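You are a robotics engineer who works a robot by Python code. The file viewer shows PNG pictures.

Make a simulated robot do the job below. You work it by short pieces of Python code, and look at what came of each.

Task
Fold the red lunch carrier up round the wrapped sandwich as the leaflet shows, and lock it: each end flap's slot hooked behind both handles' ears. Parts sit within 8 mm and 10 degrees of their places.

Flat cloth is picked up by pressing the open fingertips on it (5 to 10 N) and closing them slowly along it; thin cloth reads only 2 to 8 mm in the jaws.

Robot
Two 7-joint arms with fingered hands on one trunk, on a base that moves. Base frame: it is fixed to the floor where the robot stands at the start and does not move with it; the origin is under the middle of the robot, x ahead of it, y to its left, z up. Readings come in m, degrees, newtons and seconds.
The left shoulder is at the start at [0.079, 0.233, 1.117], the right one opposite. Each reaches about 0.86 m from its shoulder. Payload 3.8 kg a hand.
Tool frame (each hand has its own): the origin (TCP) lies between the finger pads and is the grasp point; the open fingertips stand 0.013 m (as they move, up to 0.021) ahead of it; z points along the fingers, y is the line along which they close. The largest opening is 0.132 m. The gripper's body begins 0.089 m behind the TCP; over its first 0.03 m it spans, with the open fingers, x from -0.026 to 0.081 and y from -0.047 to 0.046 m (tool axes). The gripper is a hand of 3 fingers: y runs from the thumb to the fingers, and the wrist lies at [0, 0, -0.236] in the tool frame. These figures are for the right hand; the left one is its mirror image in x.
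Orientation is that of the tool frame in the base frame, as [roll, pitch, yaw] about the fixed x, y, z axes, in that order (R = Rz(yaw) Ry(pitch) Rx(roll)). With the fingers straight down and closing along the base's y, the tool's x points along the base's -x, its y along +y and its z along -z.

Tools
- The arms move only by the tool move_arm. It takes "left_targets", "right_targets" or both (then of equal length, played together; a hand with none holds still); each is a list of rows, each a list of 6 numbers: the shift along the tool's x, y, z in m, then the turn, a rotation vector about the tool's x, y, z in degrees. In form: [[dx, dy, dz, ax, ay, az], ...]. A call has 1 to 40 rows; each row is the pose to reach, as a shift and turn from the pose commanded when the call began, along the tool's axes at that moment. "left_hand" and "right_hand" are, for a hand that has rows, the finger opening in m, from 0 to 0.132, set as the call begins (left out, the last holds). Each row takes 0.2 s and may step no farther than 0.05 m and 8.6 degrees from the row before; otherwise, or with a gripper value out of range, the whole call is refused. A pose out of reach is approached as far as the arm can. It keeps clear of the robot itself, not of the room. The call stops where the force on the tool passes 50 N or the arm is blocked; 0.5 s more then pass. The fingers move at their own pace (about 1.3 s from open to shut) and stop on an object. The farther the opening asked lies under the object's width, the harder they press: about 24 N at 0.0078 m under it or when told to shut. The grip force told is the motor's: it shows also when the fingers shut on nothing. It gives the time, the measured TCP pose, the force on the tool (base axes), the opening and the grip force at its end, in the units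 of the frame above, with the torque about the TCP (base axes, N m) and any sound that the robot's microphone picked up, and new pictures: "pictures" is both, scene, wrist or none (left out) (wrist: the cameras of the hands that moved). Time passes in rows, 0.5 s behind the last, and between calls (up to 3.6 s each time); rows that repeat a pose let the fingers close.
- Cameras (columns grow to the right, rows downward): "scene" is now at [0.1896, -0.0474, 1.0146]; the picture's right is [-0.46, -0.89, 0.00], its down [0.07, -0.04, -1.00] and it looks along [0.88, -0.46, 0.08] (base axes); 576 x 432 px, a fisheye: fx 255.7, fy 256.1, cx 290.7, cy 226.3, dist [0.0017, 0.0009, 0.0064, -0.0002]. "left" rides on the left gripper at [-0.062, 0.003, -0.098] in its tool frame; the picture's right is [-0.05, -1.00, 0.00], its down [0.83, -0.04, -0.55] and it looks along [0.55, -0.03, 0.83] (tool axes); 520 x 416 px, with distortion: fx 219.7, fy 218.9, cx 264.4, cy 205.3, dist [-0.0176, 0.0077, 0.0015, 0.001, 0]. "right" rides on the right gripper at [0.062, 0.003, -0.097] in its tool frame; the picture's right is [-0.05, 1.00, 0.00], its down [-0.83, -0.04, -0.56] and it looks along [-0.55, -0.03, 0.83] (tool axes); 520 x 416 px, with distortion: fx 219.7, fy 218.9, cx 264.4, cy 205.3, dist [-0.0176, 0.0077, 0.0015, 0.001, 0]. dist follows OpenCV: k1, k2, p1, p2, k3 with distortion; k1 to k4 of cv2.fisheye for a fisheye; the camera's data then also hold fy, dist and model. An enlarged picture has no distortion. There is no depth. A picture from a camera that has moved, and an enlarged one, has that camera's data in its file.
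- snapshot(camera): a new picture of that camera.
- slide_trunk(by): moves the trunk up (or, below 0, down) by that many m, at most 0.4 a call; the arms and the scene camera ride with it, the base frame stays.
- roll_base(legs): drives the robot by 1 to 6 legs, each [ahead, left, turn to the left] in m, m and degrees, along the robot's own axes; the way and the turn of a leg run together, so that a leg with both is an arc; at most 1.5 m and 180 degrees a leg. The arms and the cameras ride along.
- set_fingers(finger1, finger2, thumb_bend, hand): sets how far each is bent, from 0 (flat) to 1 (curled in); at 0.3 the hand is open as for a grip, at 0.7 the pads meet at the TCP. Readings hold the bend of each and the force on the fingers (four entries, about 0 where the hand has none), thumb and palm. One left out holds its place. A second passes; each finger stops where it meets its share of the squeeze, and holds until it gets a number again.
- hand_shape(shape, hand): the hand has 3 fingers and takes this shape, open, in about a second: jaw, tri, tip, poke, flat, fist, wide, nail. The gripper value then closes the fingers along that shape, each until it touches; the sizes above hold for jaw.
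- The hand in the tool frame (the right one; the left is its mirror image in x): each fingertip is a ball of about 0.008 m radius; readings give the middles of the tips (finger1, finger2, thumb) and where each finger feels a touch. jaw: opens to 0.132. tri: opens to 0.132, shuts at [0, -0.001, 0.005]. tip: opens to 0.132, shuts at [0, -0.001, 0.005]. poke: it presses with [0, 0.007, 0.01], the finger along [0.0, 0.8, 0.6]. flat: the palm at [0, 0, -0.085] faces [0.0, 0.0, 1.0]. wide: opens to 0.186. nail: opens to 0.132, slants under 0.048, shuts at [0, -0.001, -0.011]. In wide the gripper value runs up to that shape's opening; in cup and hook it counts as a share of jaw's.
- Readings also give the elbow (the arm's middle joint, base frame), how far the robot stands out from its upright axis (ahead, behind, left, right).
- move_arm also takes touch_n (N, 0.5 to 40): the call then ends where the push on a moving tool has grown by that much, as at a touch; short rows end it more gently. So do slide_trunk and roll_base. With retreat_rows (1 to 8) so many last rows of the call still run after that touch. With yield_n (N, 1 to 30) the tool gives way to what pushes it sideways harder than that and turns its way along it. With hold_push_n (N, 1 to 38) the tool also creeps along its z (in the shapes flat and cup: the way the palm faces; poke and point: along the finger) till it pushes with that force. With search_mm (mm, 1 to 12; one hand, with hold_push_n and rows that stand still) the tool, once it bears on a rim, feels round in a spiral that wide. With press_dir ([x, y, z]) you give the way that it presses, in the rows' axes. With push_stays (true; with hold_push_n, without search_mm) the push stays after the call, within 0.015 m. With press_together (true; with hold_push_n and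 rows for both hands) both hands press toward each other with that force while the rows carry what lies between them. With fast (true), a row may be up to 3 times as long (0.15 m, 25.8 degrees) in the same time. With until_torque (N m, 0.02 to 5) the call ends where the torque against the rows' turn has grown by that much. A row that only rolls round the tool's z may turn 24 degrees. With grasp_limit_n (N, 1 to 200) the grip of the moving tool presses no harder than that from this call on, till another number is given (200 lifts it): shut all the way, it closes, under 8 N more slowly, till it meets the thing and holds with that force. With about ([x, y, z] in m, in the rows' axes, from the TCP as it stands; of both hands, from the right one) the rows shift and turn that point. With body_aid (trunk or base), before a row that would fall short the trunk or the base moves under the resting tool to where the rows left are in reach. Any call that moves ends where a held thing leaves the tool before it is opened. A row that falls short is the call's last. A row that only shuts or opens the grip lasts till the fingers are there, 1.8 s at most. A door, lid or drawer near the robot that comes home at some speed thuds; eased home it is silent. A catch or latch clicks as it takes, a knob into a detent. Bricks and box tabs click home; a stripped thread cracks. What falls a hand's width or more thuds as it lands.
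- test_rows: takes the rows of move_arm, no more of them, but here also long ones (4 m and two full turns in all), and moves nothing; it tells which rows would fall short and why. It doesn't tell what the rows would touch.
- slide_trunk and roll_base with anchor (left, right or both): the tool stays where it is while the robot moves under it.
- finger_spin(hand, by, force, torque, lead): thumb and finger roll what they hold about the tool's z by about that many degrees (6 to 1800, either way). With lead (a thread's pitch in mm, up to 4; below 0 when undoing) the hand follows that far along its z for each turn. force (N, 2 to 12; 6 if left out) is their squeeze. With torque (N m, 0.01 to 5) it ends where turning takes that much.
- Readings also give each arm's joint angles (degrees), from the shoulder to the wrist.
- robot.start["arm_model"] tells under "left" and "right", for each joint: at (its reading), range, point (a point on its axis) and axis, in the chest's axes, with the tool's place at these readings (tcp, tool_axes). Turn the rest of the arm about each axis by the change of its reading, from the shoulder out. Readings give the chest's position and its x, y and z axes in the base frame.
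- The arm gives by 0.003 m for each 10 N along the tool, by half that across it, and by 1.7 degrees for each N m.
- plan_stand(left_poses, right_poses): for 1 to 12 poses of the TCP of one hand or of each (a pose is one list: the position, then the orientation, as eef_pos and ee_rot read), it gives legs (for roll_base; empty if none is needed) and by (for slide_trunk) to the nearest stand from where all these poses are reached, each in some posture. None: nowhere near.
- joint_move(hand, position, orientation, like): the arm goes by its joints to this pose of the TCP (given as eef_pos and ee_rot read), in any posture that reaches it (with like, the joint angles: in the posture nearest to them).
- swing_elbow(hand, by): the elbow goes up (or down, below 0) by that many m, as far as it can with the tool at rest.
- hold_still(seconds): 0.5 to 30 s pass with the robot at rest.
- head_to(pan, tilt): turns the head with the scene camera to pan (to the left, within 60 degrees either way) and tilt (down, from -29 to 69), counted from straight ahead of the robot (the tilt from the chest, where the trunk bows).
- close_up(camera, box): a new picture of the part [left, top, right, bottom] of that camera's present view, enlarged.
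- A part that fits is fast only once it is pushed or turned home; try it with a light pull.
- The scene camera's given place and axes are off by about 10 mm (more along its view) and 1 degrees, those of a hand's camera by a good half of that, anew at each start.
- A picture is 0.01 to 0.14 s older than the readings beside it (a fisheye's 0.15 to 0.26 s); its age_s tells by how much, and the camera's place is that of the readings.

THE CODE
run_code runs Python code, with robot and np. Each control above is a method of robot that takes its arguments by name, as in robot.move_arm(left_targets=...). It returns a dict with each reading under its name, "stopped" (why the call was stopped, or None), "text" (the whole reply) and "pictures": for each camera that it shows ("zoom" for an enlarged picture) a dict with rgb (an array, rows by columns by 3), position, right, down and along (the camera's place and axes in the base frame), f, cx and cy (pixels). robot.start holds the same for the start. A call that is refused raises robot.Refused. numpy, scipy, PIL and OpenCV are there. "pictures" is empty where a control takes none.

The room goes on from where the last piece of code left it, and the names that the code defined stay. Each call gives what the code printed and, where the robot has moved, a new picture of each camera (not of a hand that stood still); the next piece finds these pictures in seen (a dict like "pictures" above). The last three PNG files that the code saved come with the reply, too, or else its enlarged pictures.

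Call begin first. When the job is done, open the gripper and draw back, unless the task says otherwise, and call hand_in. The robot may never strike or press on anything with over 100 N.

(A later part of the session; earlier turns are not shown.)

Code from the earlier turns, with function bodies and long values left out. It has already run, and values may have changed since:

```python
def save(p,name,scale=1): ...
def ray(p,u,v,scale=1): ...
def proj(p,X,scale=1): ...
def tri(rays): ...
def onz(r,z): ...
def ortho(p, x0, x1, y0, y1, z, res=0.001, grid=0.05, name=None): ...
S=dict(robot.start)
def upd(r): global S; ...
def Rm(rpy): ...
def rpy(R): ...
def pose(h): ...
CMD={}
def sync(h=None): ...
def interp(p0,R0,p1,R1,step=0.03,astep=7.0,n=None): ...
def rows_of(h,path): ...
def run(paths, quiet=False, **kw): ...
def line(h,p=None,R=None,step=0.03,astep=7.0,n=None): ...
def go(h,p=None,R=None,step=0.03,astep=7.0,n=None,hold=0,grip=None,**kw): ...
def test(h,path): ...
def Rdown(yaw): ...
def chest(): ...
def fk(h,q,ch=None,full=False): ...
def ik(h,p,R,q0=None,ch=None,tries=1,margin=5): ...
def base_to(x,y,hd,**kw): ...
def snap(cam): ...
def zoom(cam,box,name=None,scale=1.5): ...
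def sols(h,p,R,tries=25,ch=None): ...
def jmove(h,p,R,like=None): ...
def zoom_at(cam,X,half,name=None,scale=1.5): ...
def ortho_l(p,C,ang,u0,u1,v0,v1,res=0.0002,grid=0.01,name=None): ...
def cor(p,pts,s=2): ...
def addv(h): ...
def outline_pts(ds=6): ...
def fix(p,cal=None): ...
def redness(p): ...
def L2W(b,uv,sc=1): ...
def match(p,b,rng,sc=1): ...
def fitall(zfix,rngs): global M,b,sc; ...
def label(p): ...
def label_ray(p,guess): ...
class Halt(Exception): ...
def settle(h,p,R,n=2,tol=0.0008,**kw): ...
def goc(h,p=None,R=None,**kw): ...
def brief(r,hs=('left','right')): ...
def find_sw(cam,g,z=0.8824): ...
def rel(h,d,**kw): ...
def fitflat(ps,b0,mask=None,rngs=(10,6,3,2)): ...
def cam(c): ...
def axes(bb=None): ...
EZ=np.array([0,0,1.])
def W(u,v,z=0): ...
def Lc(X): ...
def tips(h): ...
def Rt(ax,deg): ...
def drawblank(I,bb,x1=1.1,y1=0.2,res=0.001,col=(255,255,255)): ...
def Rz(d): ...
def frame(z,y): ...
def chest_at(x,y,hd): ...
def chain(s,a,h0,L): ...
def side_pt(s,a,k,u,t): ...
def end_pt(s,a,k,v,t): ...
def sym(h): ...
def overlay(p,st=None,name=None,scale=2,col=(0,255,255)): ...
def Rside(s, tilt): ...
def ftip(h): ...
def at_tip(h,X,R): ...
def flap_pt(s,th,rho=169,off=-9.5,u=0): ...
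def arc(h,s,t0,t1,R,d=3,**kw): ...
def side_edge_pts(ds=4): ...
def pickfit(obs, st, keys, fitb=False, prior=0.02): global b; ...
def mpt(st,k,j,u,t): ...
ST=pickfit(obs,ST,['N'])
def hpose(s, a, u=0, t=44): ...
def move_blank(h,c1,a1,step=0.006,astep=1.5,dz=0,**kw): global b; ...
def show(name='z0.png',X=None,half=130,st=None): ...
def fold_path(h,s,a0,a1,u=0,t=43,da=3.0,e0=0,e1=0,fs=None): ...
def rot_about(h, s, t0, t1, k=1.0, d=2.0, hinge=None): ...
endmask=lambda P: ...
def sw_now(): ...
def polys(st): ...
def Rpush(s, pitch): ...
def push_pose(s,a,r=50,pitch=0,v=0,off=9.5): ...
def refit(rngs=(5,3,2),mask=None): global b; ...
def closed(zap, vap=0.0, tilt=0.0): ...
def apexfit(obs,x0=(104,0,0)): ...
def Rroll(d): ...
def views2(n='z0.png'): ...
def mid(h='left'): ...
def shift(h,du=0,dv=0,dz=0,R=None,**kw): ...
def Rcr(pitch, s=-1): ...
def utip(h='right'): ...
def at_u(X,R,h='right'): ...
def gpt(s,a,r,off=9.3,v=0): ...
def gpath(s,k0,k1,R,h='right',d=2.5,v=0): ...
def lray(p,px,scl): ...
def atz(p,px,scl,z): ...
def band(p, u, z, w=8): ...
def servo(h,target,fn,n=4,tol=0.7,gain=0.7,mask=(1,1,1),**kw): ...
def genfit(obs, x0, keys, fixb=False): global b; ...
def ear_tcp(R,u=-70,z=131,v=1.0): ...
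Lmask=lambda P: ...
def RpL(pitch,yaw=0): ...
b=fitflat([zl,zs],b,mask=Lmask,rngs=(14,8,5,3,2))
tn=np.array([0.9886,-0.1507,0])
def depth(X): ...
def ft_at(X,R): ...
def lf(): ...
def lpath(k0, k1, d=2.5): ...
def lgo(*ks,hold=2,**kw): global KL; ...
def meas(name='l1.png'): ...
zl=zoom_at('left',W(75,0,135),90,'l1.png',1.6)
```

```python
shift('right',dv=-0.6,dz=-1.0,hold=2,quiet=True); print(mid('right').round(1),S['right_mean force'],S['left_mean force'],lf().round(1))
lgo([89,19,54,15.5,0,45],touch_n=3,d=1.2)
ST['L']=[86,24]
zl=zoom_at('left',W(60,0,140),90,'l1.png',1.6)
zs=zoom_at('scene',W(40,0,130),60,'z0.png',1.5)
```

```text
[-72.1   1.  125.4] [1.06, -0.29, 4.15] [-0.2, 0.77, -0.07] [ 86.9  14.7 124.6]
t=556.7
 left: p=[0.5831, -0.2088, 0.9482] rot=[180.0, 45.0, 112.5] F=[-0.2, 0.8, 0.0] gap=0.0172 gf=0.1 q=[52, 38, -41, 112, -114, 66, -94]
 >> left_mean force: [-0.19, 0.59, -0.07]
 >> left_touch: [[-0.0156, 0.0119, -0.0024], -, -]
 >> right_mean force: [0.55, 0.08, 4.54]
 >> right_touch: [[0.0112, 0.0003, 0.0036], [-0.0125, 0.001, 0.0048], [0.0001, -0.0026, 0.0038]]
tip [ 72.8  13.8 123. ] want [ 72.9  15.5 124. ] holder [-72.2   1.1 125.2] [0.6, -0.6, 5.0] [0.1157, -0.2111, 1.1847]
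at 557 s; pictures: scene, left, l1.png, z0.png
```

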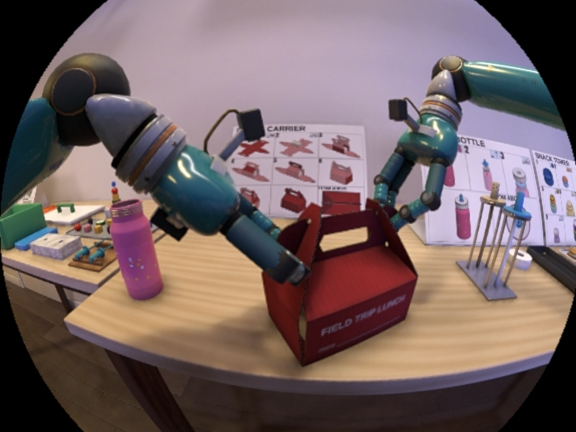

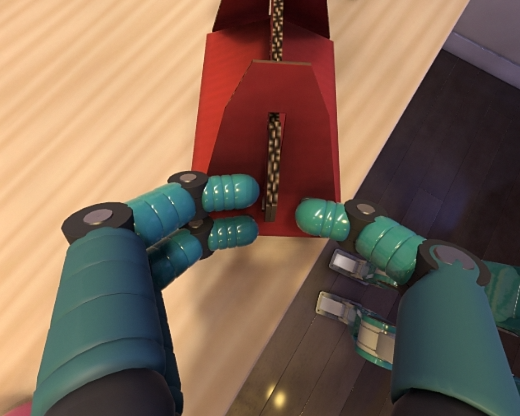

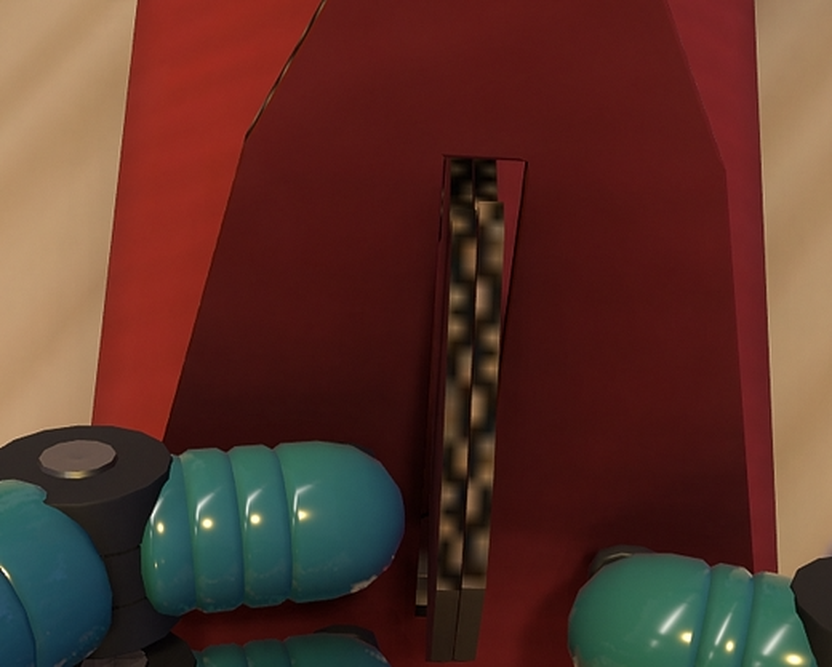

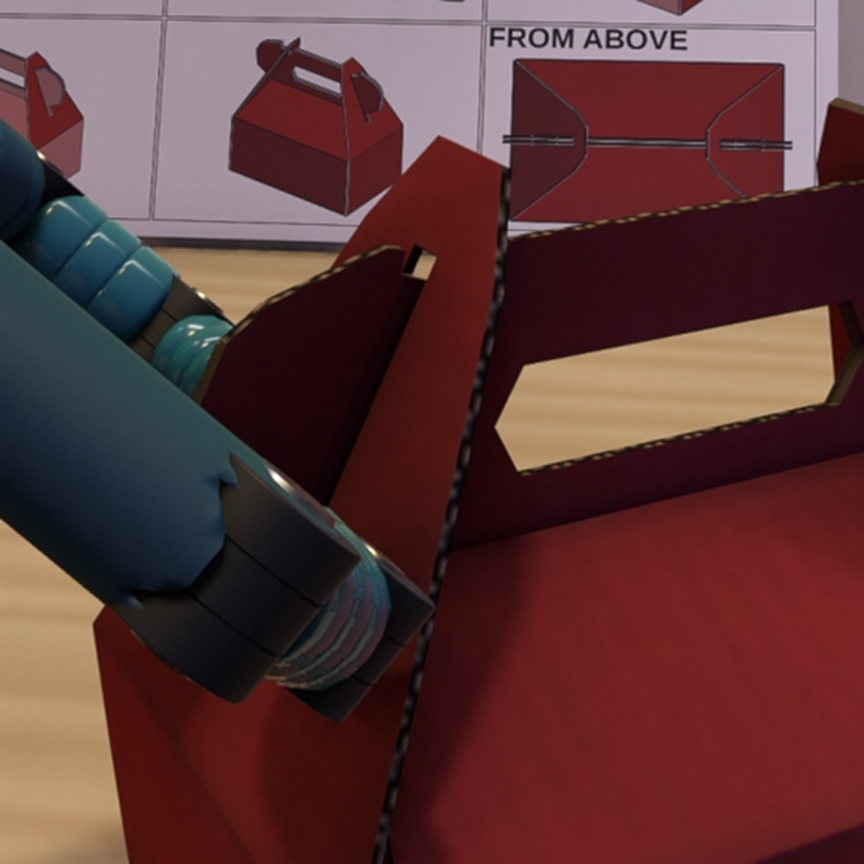

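```python
print('lip',atz(zl,(488,203),1.6,146.5),'slot end',atz(zl,(485,158),1.6,149))
lgo([90,23,53,15.5,0,45],touch_n=3,d=1.2)
zl=zoom_at('left',W(50,0,140),90,'l1.png',1.6)
zs=zoom_at('scene',W(40,0,130),60,'z0.png',1.5)
zr=zoom_at('right',W(-50,0,140),90,'r1.png',1.6)
```

```text
lip [ 50.2  -0.8 146.5] slot end [ 47.9  -0.3 149. ]
t=558.4
 left: p=[0.585, -0.2151, 0.9465] rot=[180.0, 45.0, 112.5] F=[-0.6, 0.5, 0.4] gap=0.0171 gf=0.1 q=[52, 38, -42, 111, -115, 66, -94]
 >> left_mean force: [-0.23, 0.58, 0.49]
 >> left_touch: [[-0.0153, 0.0109, -0.0028], -, -]
 >> right_mean force: [0.25, -0.07, 4.66]
 >> right_touch: [[0.0103, 0.0008, 0.0039], [-0.0111, 0.001, 0.0044], [-0.0001, -0.0031, 0.0032]]
tip [ 66.2  13.1 121.3] want [ 67.4  15.5 122.2] holder [-72.2   0.9 125.2] [-0.2, 0.0, 4.0] [0.1157, -0.2111, 1.1847]
at 558 s; pictures: scene, left, l1.png, z0.png, r1.png
```

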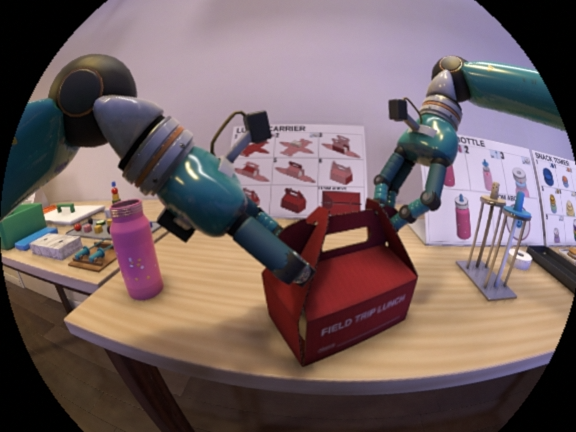

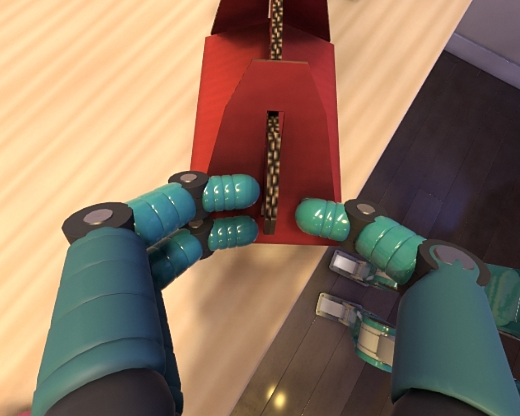

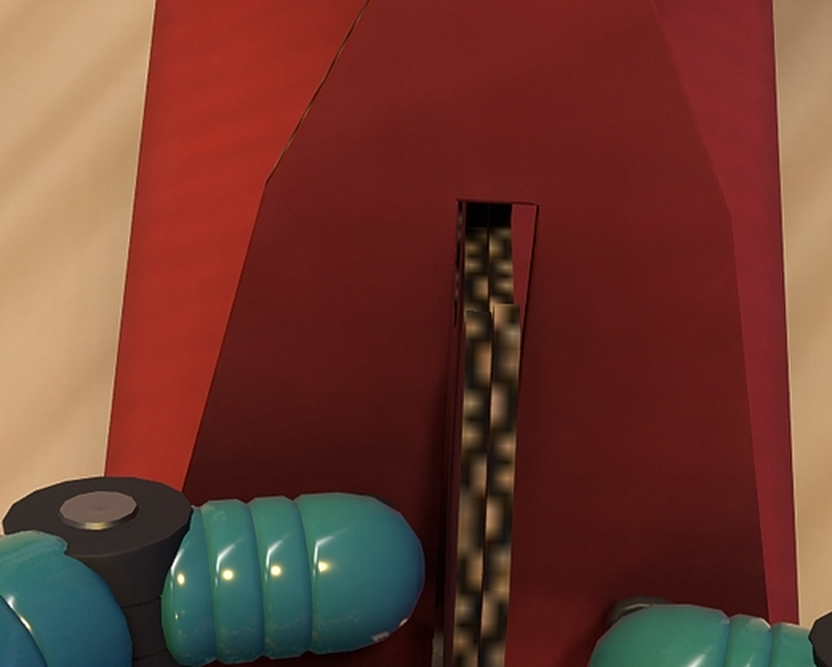

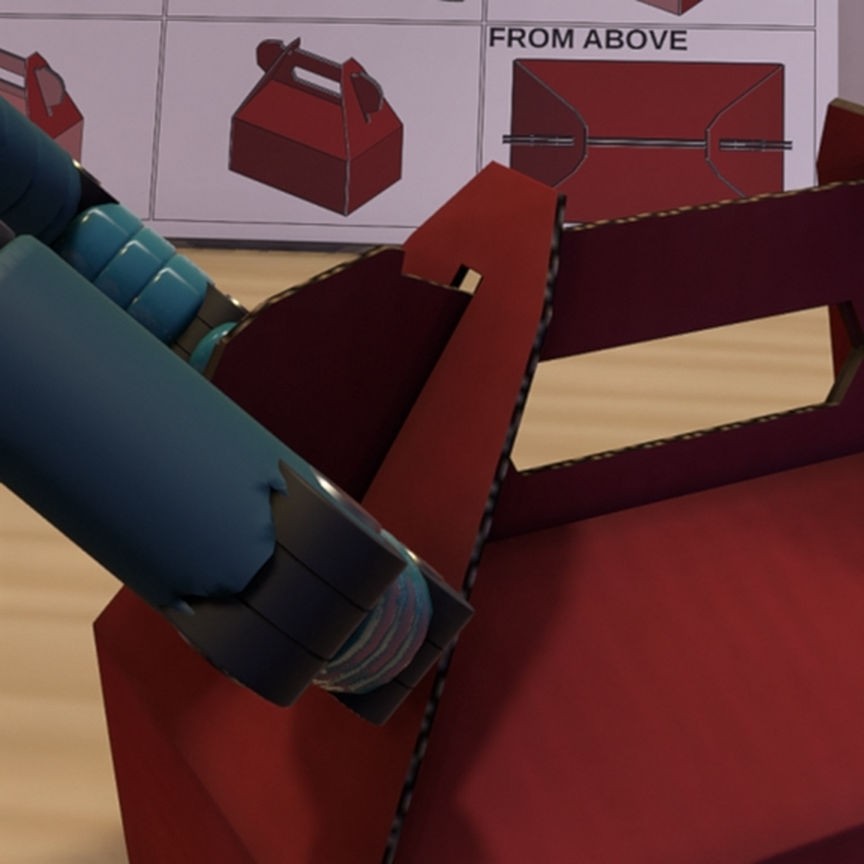

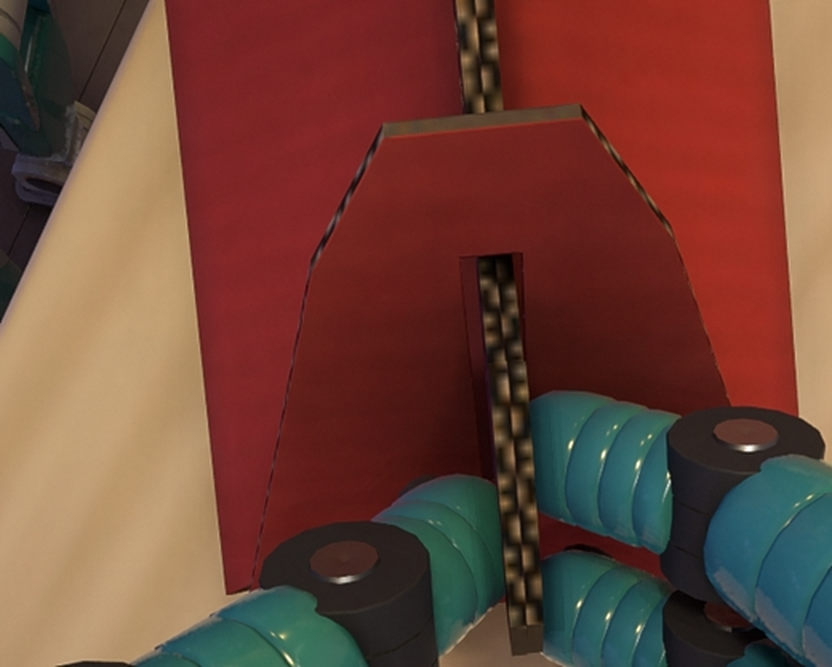

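```python
for i in range(5):
    shift('right',dz=1.8,hold=3,quiet=True); print(mid('right').round(1),S['right_mean force'],S['left_mean force'],lf().round(1))
    if S['right_mean force'][2]<0.3: break
zl=zoom_at('left',W(50,0,140),90,'l1.png',1.6)
zs=zoom_at('scene',W(10,0,120),90,'z0.png',1.6)
zr=zoom_at('right',W(-50,0,140),90,'r1.png',1.6)
```

```text
[-72.2   0.9 125.3] [0.39, 0.24, 3.08] [-0.86, 0.22, -0.09] [ 66.3  13.4 121.4]
[-69.3   4.4 128.8] [0.13, -0.07, 2.17] [0.01, 0.34, 0.01] [ 66.3  13.4 121.4]
[-69.4   2.7 129.7] [-0.28, 0.05, 1.29] [-0.35, 0.91, 0.25] [ 66.4  13.4 121.5]
[-70.8   3.4 130.7] [-0.01, -0.38, -0.99] [-0.11, 1.32, 1.1] [ 66.3  13.8 122.2]
at 562 s; pictures: scene, right, l1.png, z0.png, r1.png
```

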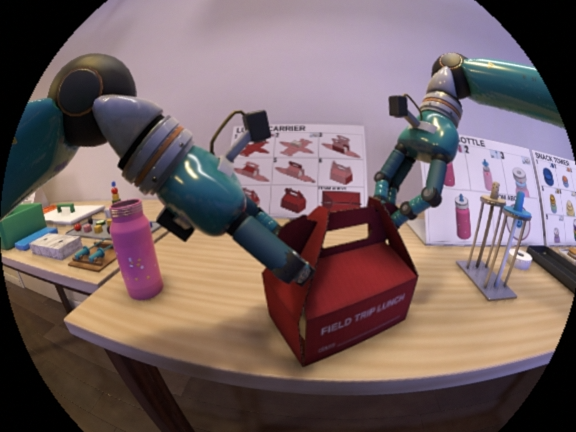

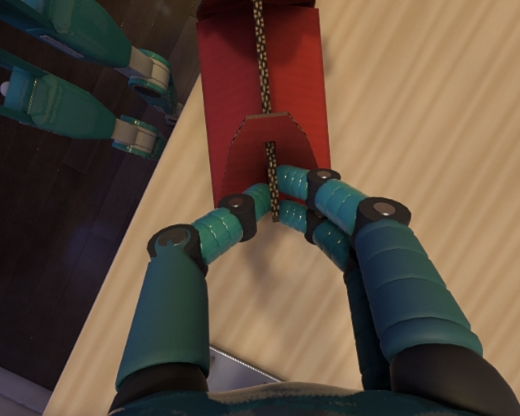

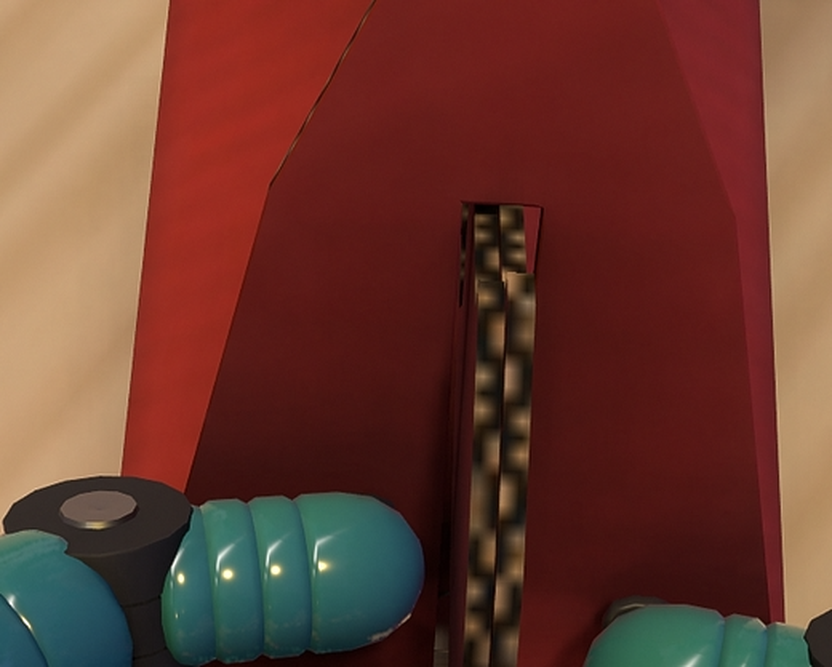

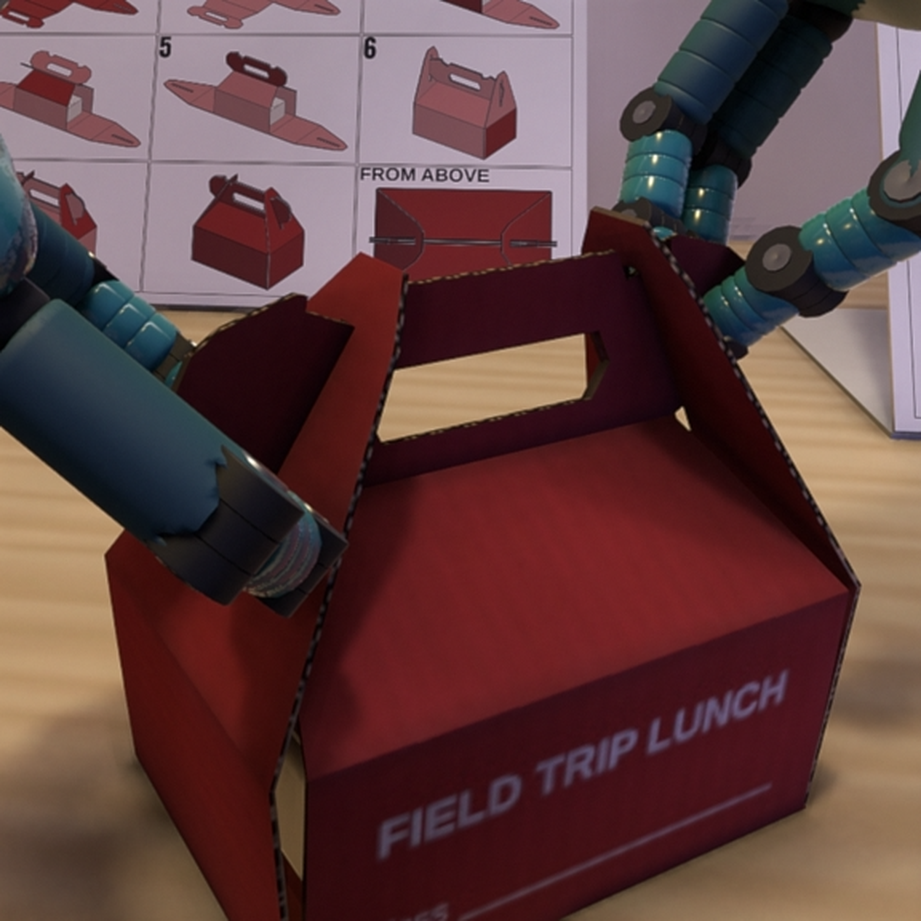

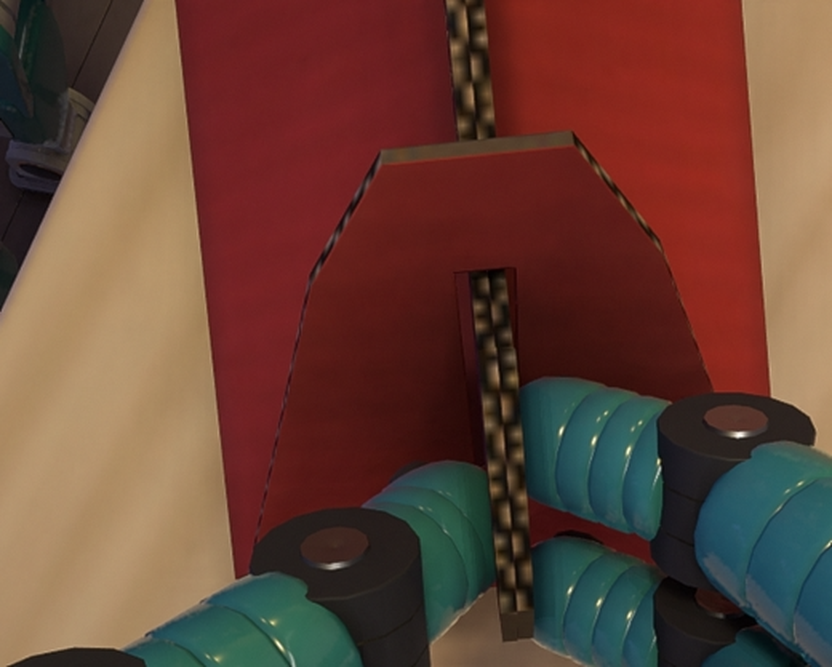

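```python
shift('right',dz=-0.7,hold=2,quiet=True); print(mid('right').round(1),S['right_mean force'])
shift('left',du=14,dz=2,hold=3,quiet=True); print(lf().round(1),S['left_mean force'],mid('right').round(1),S['right_mean force'])
zl=zoom_at('left',W(50,0,140),90,'l1.png',1.6)
shift('left',du=40,dz=0,hold=3,quiet=True,step=0.008); print(lf().round(1),S['left_mean force'],mid('right').round(1),S['right_mean force'])
ST['L']=[84,35]; ST.update(closed(99.5,-0.5,0))
zs=show('z0.png',W(10,0,85),110)
zs.keys()
zoom_at('scene',W(10,0,85),110,'z1.png',1.6)
```

```text
[-71.    3.5 130.3] [0.23, -0.81, 0.17]
[ 78.8  14.8 122.4] [0.32, -0.08, 0.08] [-71.    3.4 130.5] [0.81, -0.77, 2.26]
[119.8  15.  124.6] [-0.22, -0.13, 0.07] [-71.    3.4 130.5] [0.53, -0.43, 2.5]
at 567 s; pictures: scene, left, l1.png, z0.png, z1.png
```

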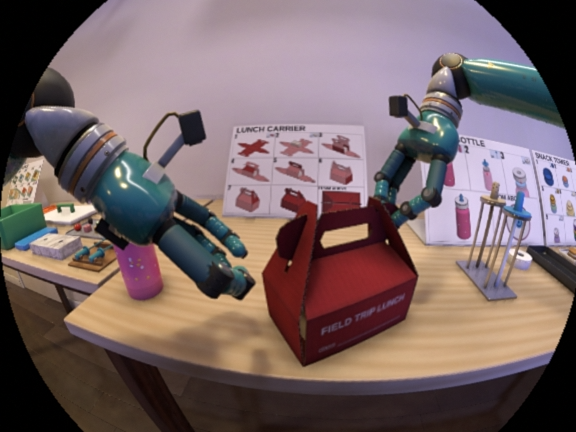

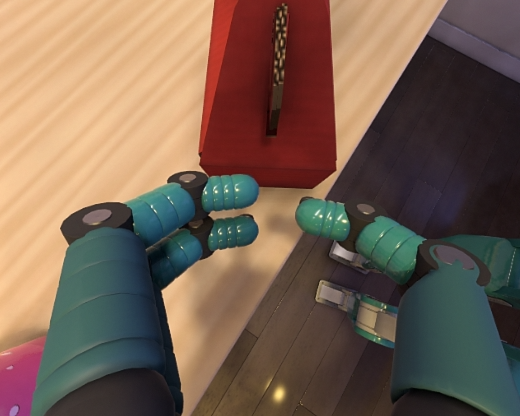

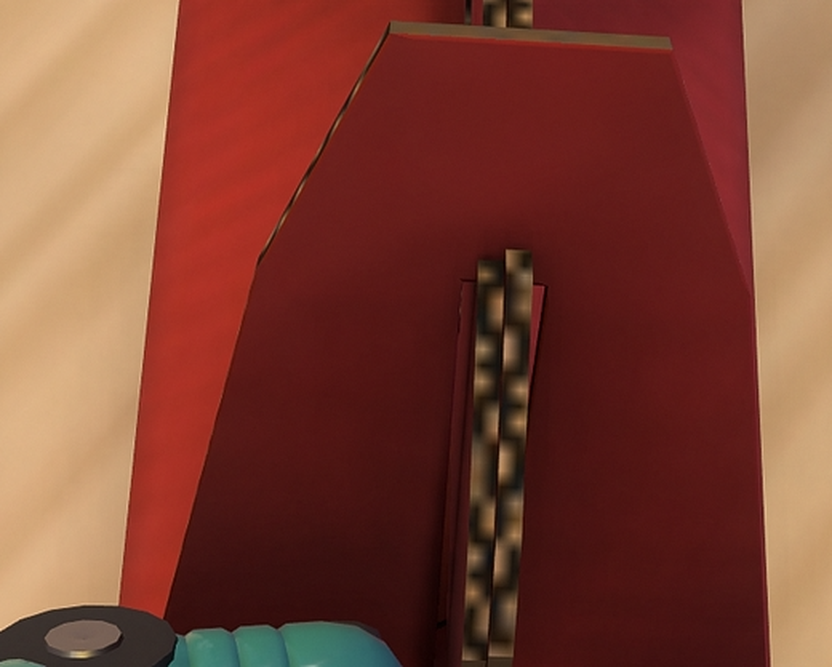

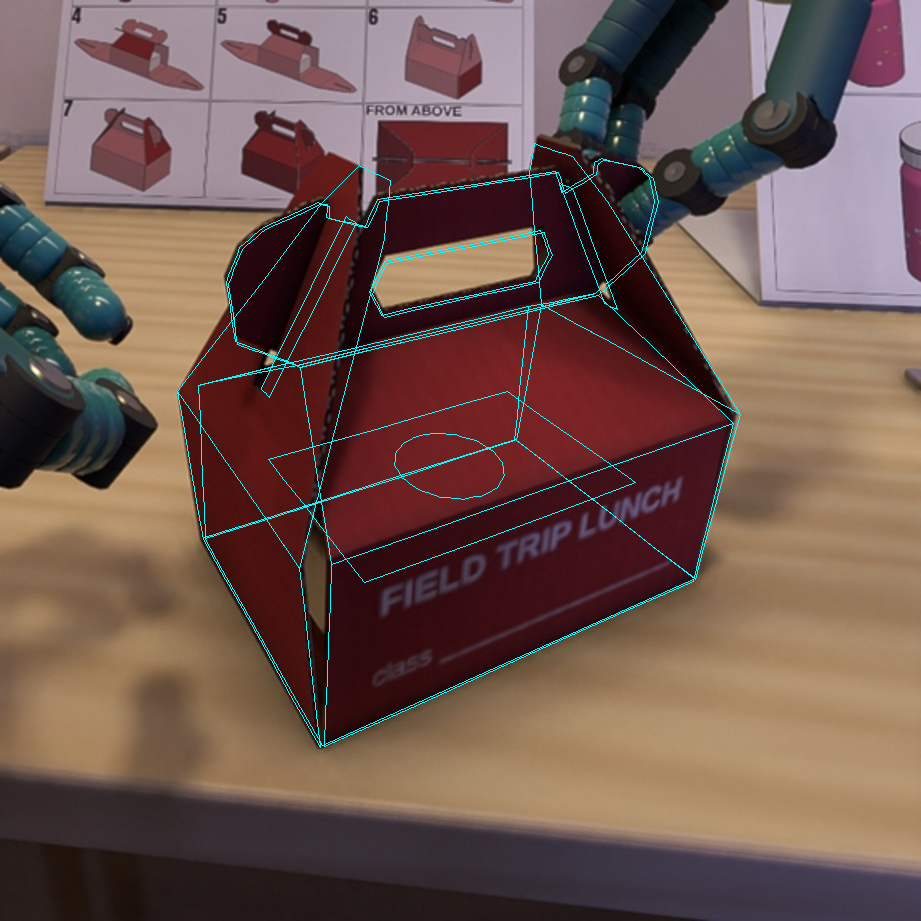

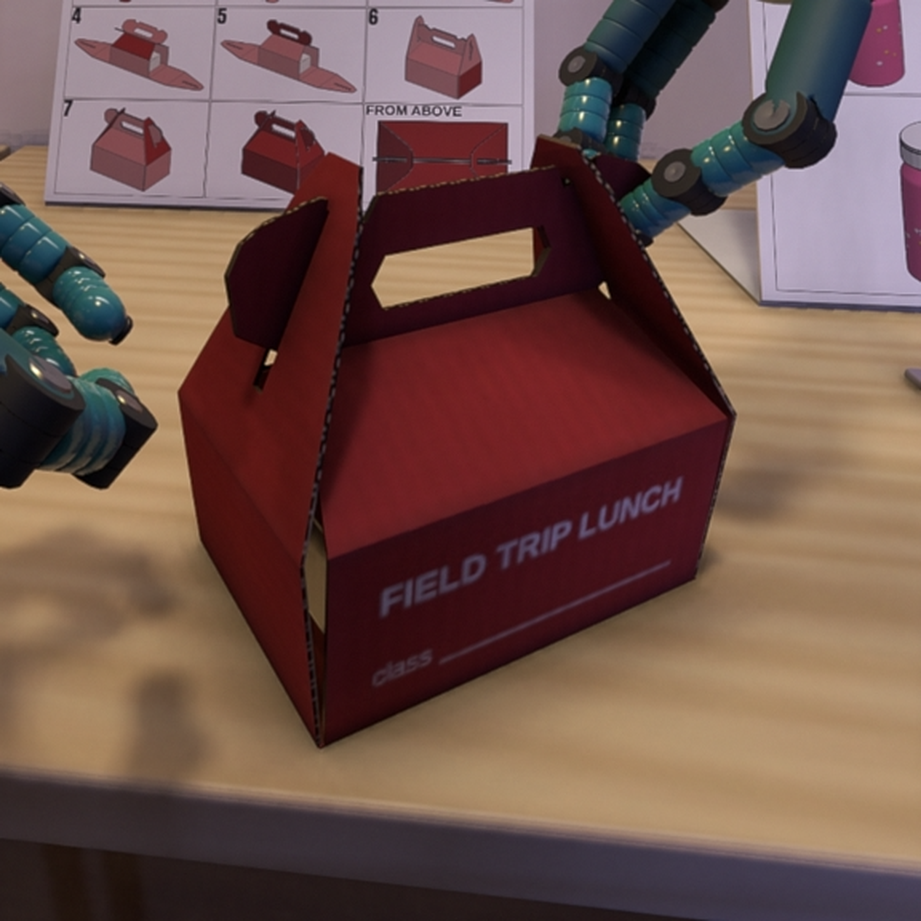

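```python
for i in range(4):
    shift('right',dz=1.2,hold=3,quiet=True); print(mid('right').round(1),S['right_mean force'])
    if S['right_mean force'][2]<0.4: break
zs=zoom_at('scene',W(10,0,85),110,'z1.png',1.6)
zr=zoom_at('right',W(-50,0,140),90,'r1.png',1.6)
p,R=CMD['right']; test('right',line('right',p+0.05*tn,R,step=0.005))
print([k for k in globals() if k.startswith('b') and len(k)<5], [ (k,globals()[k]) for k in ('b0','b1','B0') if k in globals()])
```

```text
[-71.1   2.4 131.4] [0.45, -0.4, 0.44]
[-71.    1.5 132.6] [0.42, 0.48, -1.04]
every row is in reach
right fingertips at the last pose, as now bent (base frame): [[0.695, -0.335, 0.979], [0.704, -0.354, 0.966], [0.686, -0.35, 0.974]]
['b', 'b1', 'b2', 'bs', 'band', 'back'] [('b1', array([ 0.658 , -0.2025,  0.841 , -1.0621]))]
at 569 s; pictures: scene, z1.png, r1.png
```

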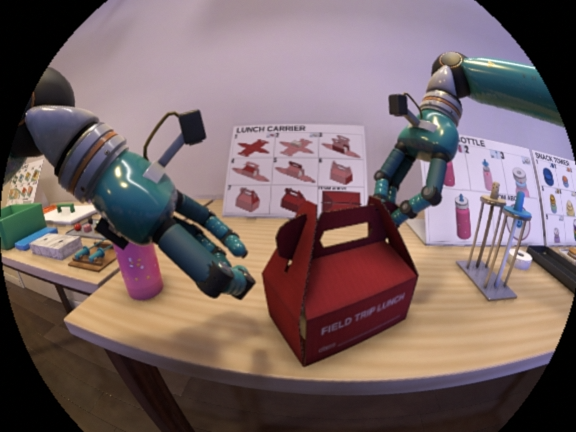

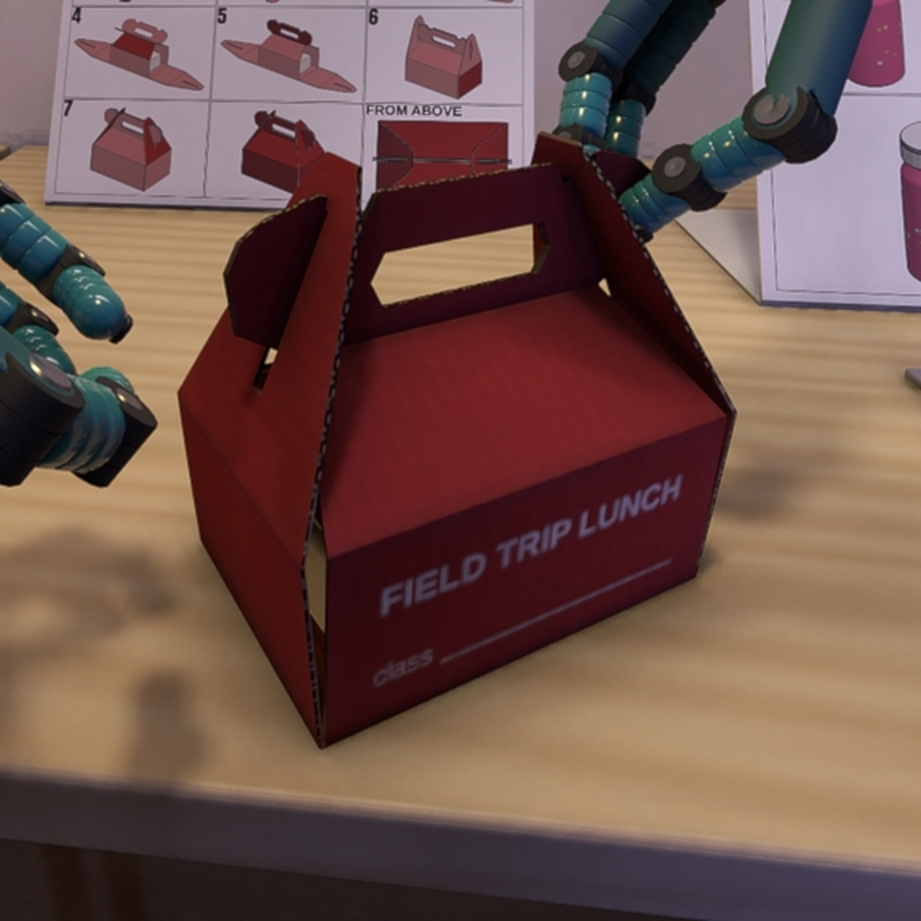

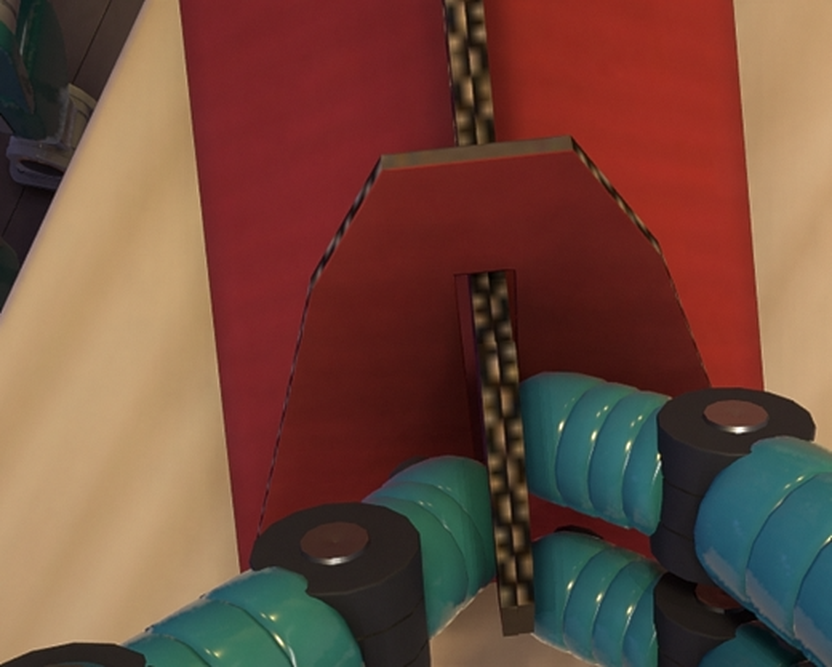

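```python
p,R=CMD['right']; p0=pose('right')[0]
goc('right',p+0.05*tn-0.0004*EZ,R,step=0.003,astep=2,hold=3,touch_n=5)
d=pose('right')[0]-p0; print(d*1000)
b[:2]+=d[:2]
ST['L']=[84.5,28]; ST['R']=[88,29]; ST.update(closed(101,0,0))
zs=show('z0.png',W(10,0,85),110)
pl=cam('left'); overlay(pl,name='l0.png',scale=2)
```

```text
t=572.8
 right: p=[0.6952, -0.3484, 0.9752] rot=[179.4, -30.4, 110.6] F=[-0.6, 0.5, 1.2] gap=0.0011 gf=24.3 q=[76, 47, -53, 61, -73, 90, -170]
 >> left_mean force: [0.02, -0.22, 0.03]
 >> right_mean force: [-0.65, -0.17, 0.44]
 >> right_touch: [[0.01, 0.0006, 0.0036], [-0.0125, 0.0014, 0.0055], [0.0003, -0.0026, 0.0041]]
[50.4 -6.9 -1.5]
at 573 s; pictures: scene, right, z0.png, l0.png
```

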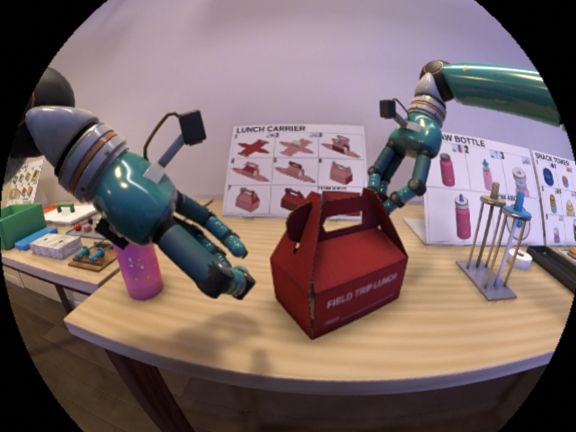

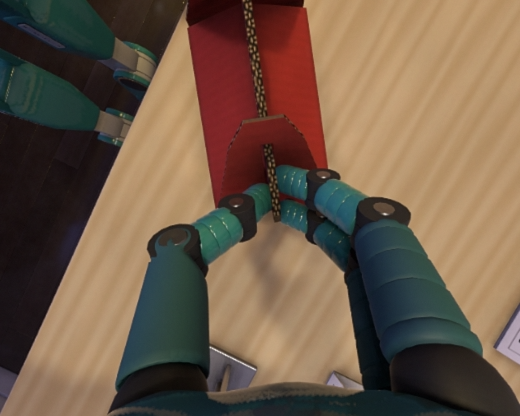

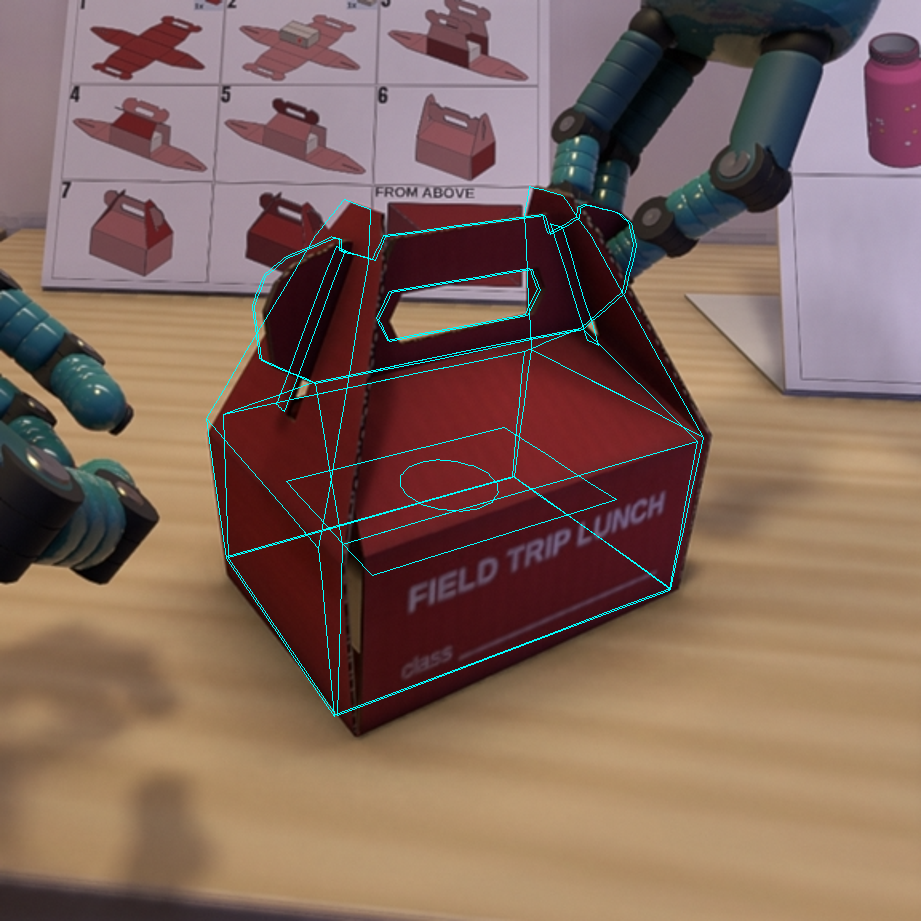

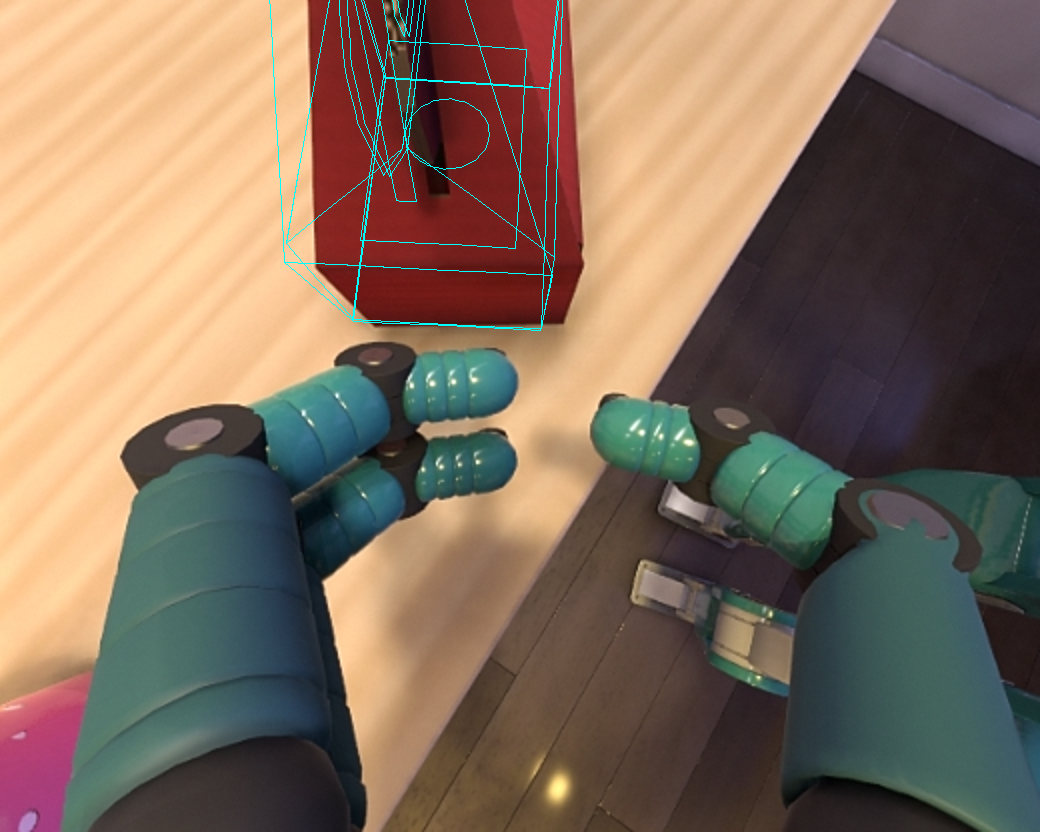

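```python
shift('right',dv=-3,hold=3,quiet=True); print(mid('right').round(1),S['right_mean force'])
r=go('right',hold=5,grip=0.022); 
zr=zoom_at('right',W(-50,0,140),90,'r0.png',1.6)
p,R=CMD['right']
goc('right',p-0.05*R[:,2],R,step=0.008,hold=2)
zr=zoom_at('right',W(-50,0,140),90,'r1.png',1.6)
zs=zoom_at('scene',W(0,0,85),100,'z1.png',1.6)
```

```text
[-71.6  -1.7 132.3] [0.22, -0.09, -0.34]
t=576.1
 right: p=[0.6922, -0.3508, 0.9746] rot=[179.4, -30.4, 110.5] F=[0.8, -0.1, -0.6] gap=0.0229 gf=0.1 q=[76, 48, -53, 62, -73, 90, -169]
 >> left_mean force: [0.02, -0.04, 0.01]
 >> right_mean force: [0.3, -0.12, 0.26]
t=578.1
 right: p=[0.7004, -0.3737, 1.0192] rot=[179.4, -30.4, 110.5] F=[0.0, 0.1, -0.4] gap=0.0229 gf=0.1 q=[80, 49, -52, 57, -71, 96, -171]
 >> left_mean force: [-0.07, -0.19, 0.08]
 >> right_mean force: [0.13, -0.45, -0.11]
at 578 s; pictures: scene, right, r0.png, r1.png, z1.png
```

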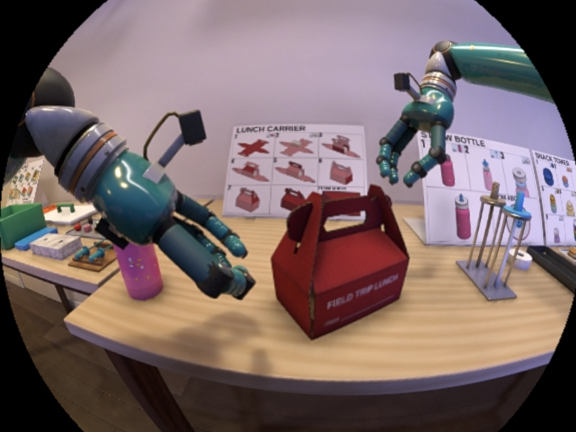

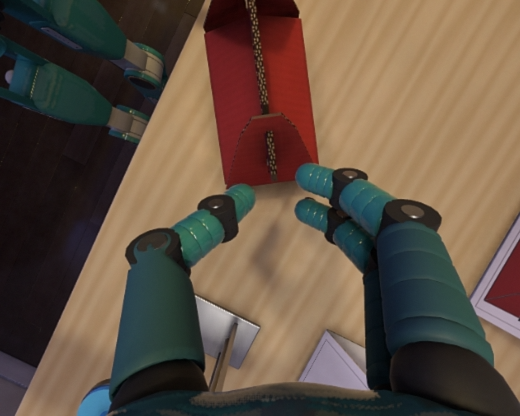

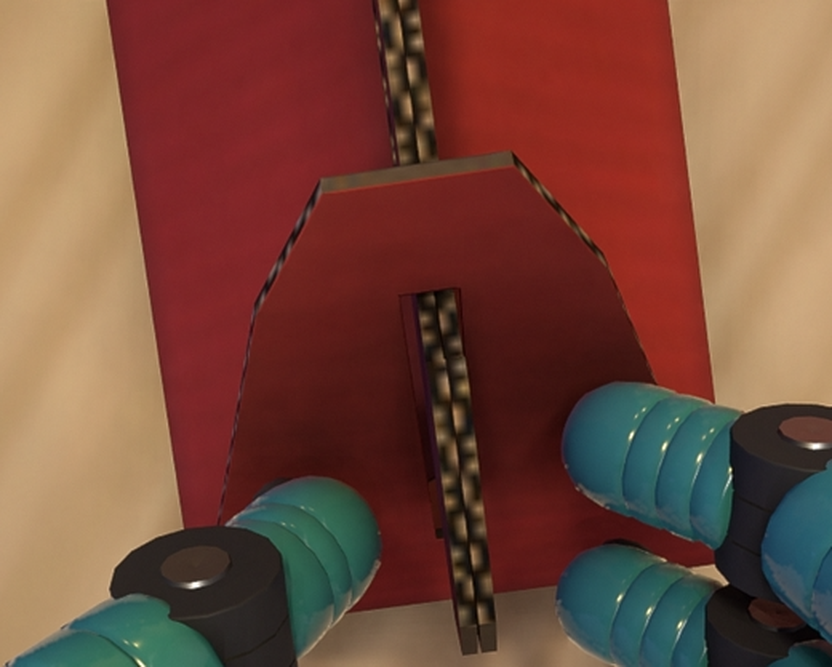

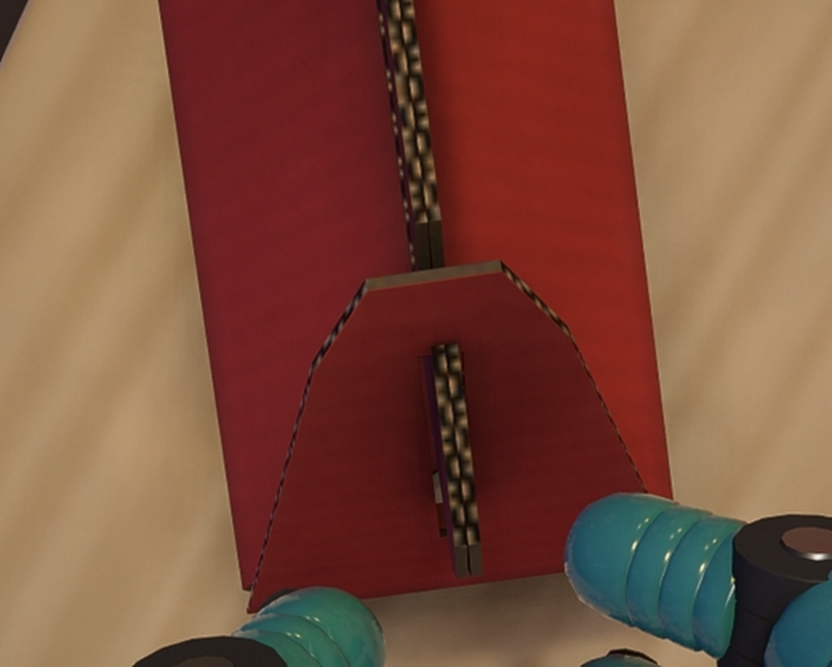

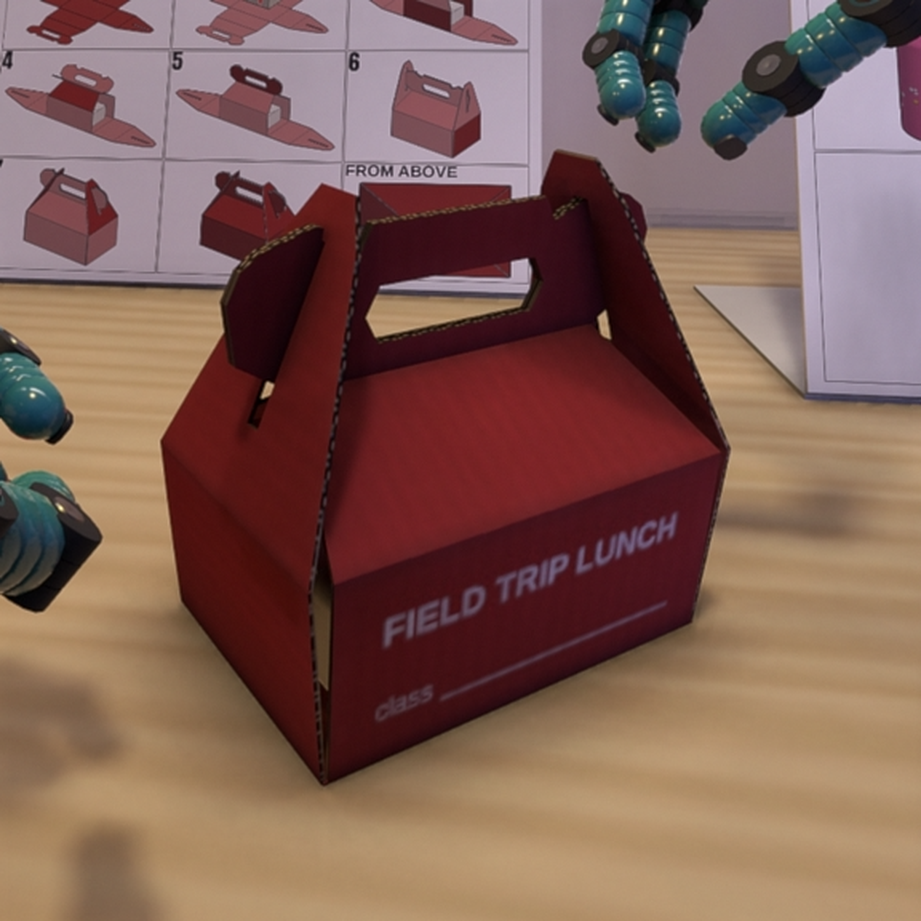

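```python
obs=[(zs,np.array(px,float),1.6,k,j,u,t) for px,k,j,u,t in [
((326,784),'0',0,79.5,-50.5),((183,606),'L',0,49.7,0),((692,622),'0',0,-79.5,-50.5),
((162,441),'L',1,49.7,0),((313,582),'L',1,-49.7,0),((335,586),'N',1,78.3,0),((718,455),'N',1,-78.3,0),((728,446),'R',1,-49.7,0),
((323,184),'L',1,9,103),((357,196),'L',1,-9,103),((555,151),'R',1,9,103),((598,157),'R',1,-9,103),
((366,319),'N',2,37,20.5),((541,285),'N',2,-37,20.5),((378,285),'N',2,32,30),((533,256),'N',2,-32,30)]]
obs+=[(zr,np.array(px,float),1.6,k,j,u,t) for px,k,j,u,t in [((366,284),'R',1,-9,103),((502,267),'R',1,9,103),((248,611),'R',1,-49.7,0),((242,588),'N',1,-78.3,0)]]
x=genfit(obs,[0,-5,3,101,0,0,85,28,85,28],['L','R'])
print(b,np.degrees(b[3]))
overlay(zs,name='z0.png',scale=1.6); overlay(zr,name='r1.png',scale=1.6)
```

```text
du,dv,dang [ 0.6 -6.1  3.2] apex [102.7  -1.1  -0.1] {'F': array([ 91.5,  53.9, -55.3]), 'N': array([ 89.6,  55.8, -55.5]), 'L': array([85.8, 26. ]), 'R': array([86.9, 23.4])} res [-0.3 -0.2 -0.6 -1.3 -0.9 -0.8  0.  -0.5  0.2  1.7  0.  -0.1 -0.1 -0.7 -0.6  0.1  0.1 -0.4  0.2 -0.4 -0.4 -0.3 -0.9  0.4 -0.4 -0.2 -0.1 -0.7  0.2  0.4 -0.1
  0.3 -0.3  0.7 -0.6 -0.  -0.3  0.1 -0.3  0.6]
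[ 0.6585 -0.2837  0.841   0.4535] 25.98181658097495
at 578 s; pictures: z0.png, r1.png
```

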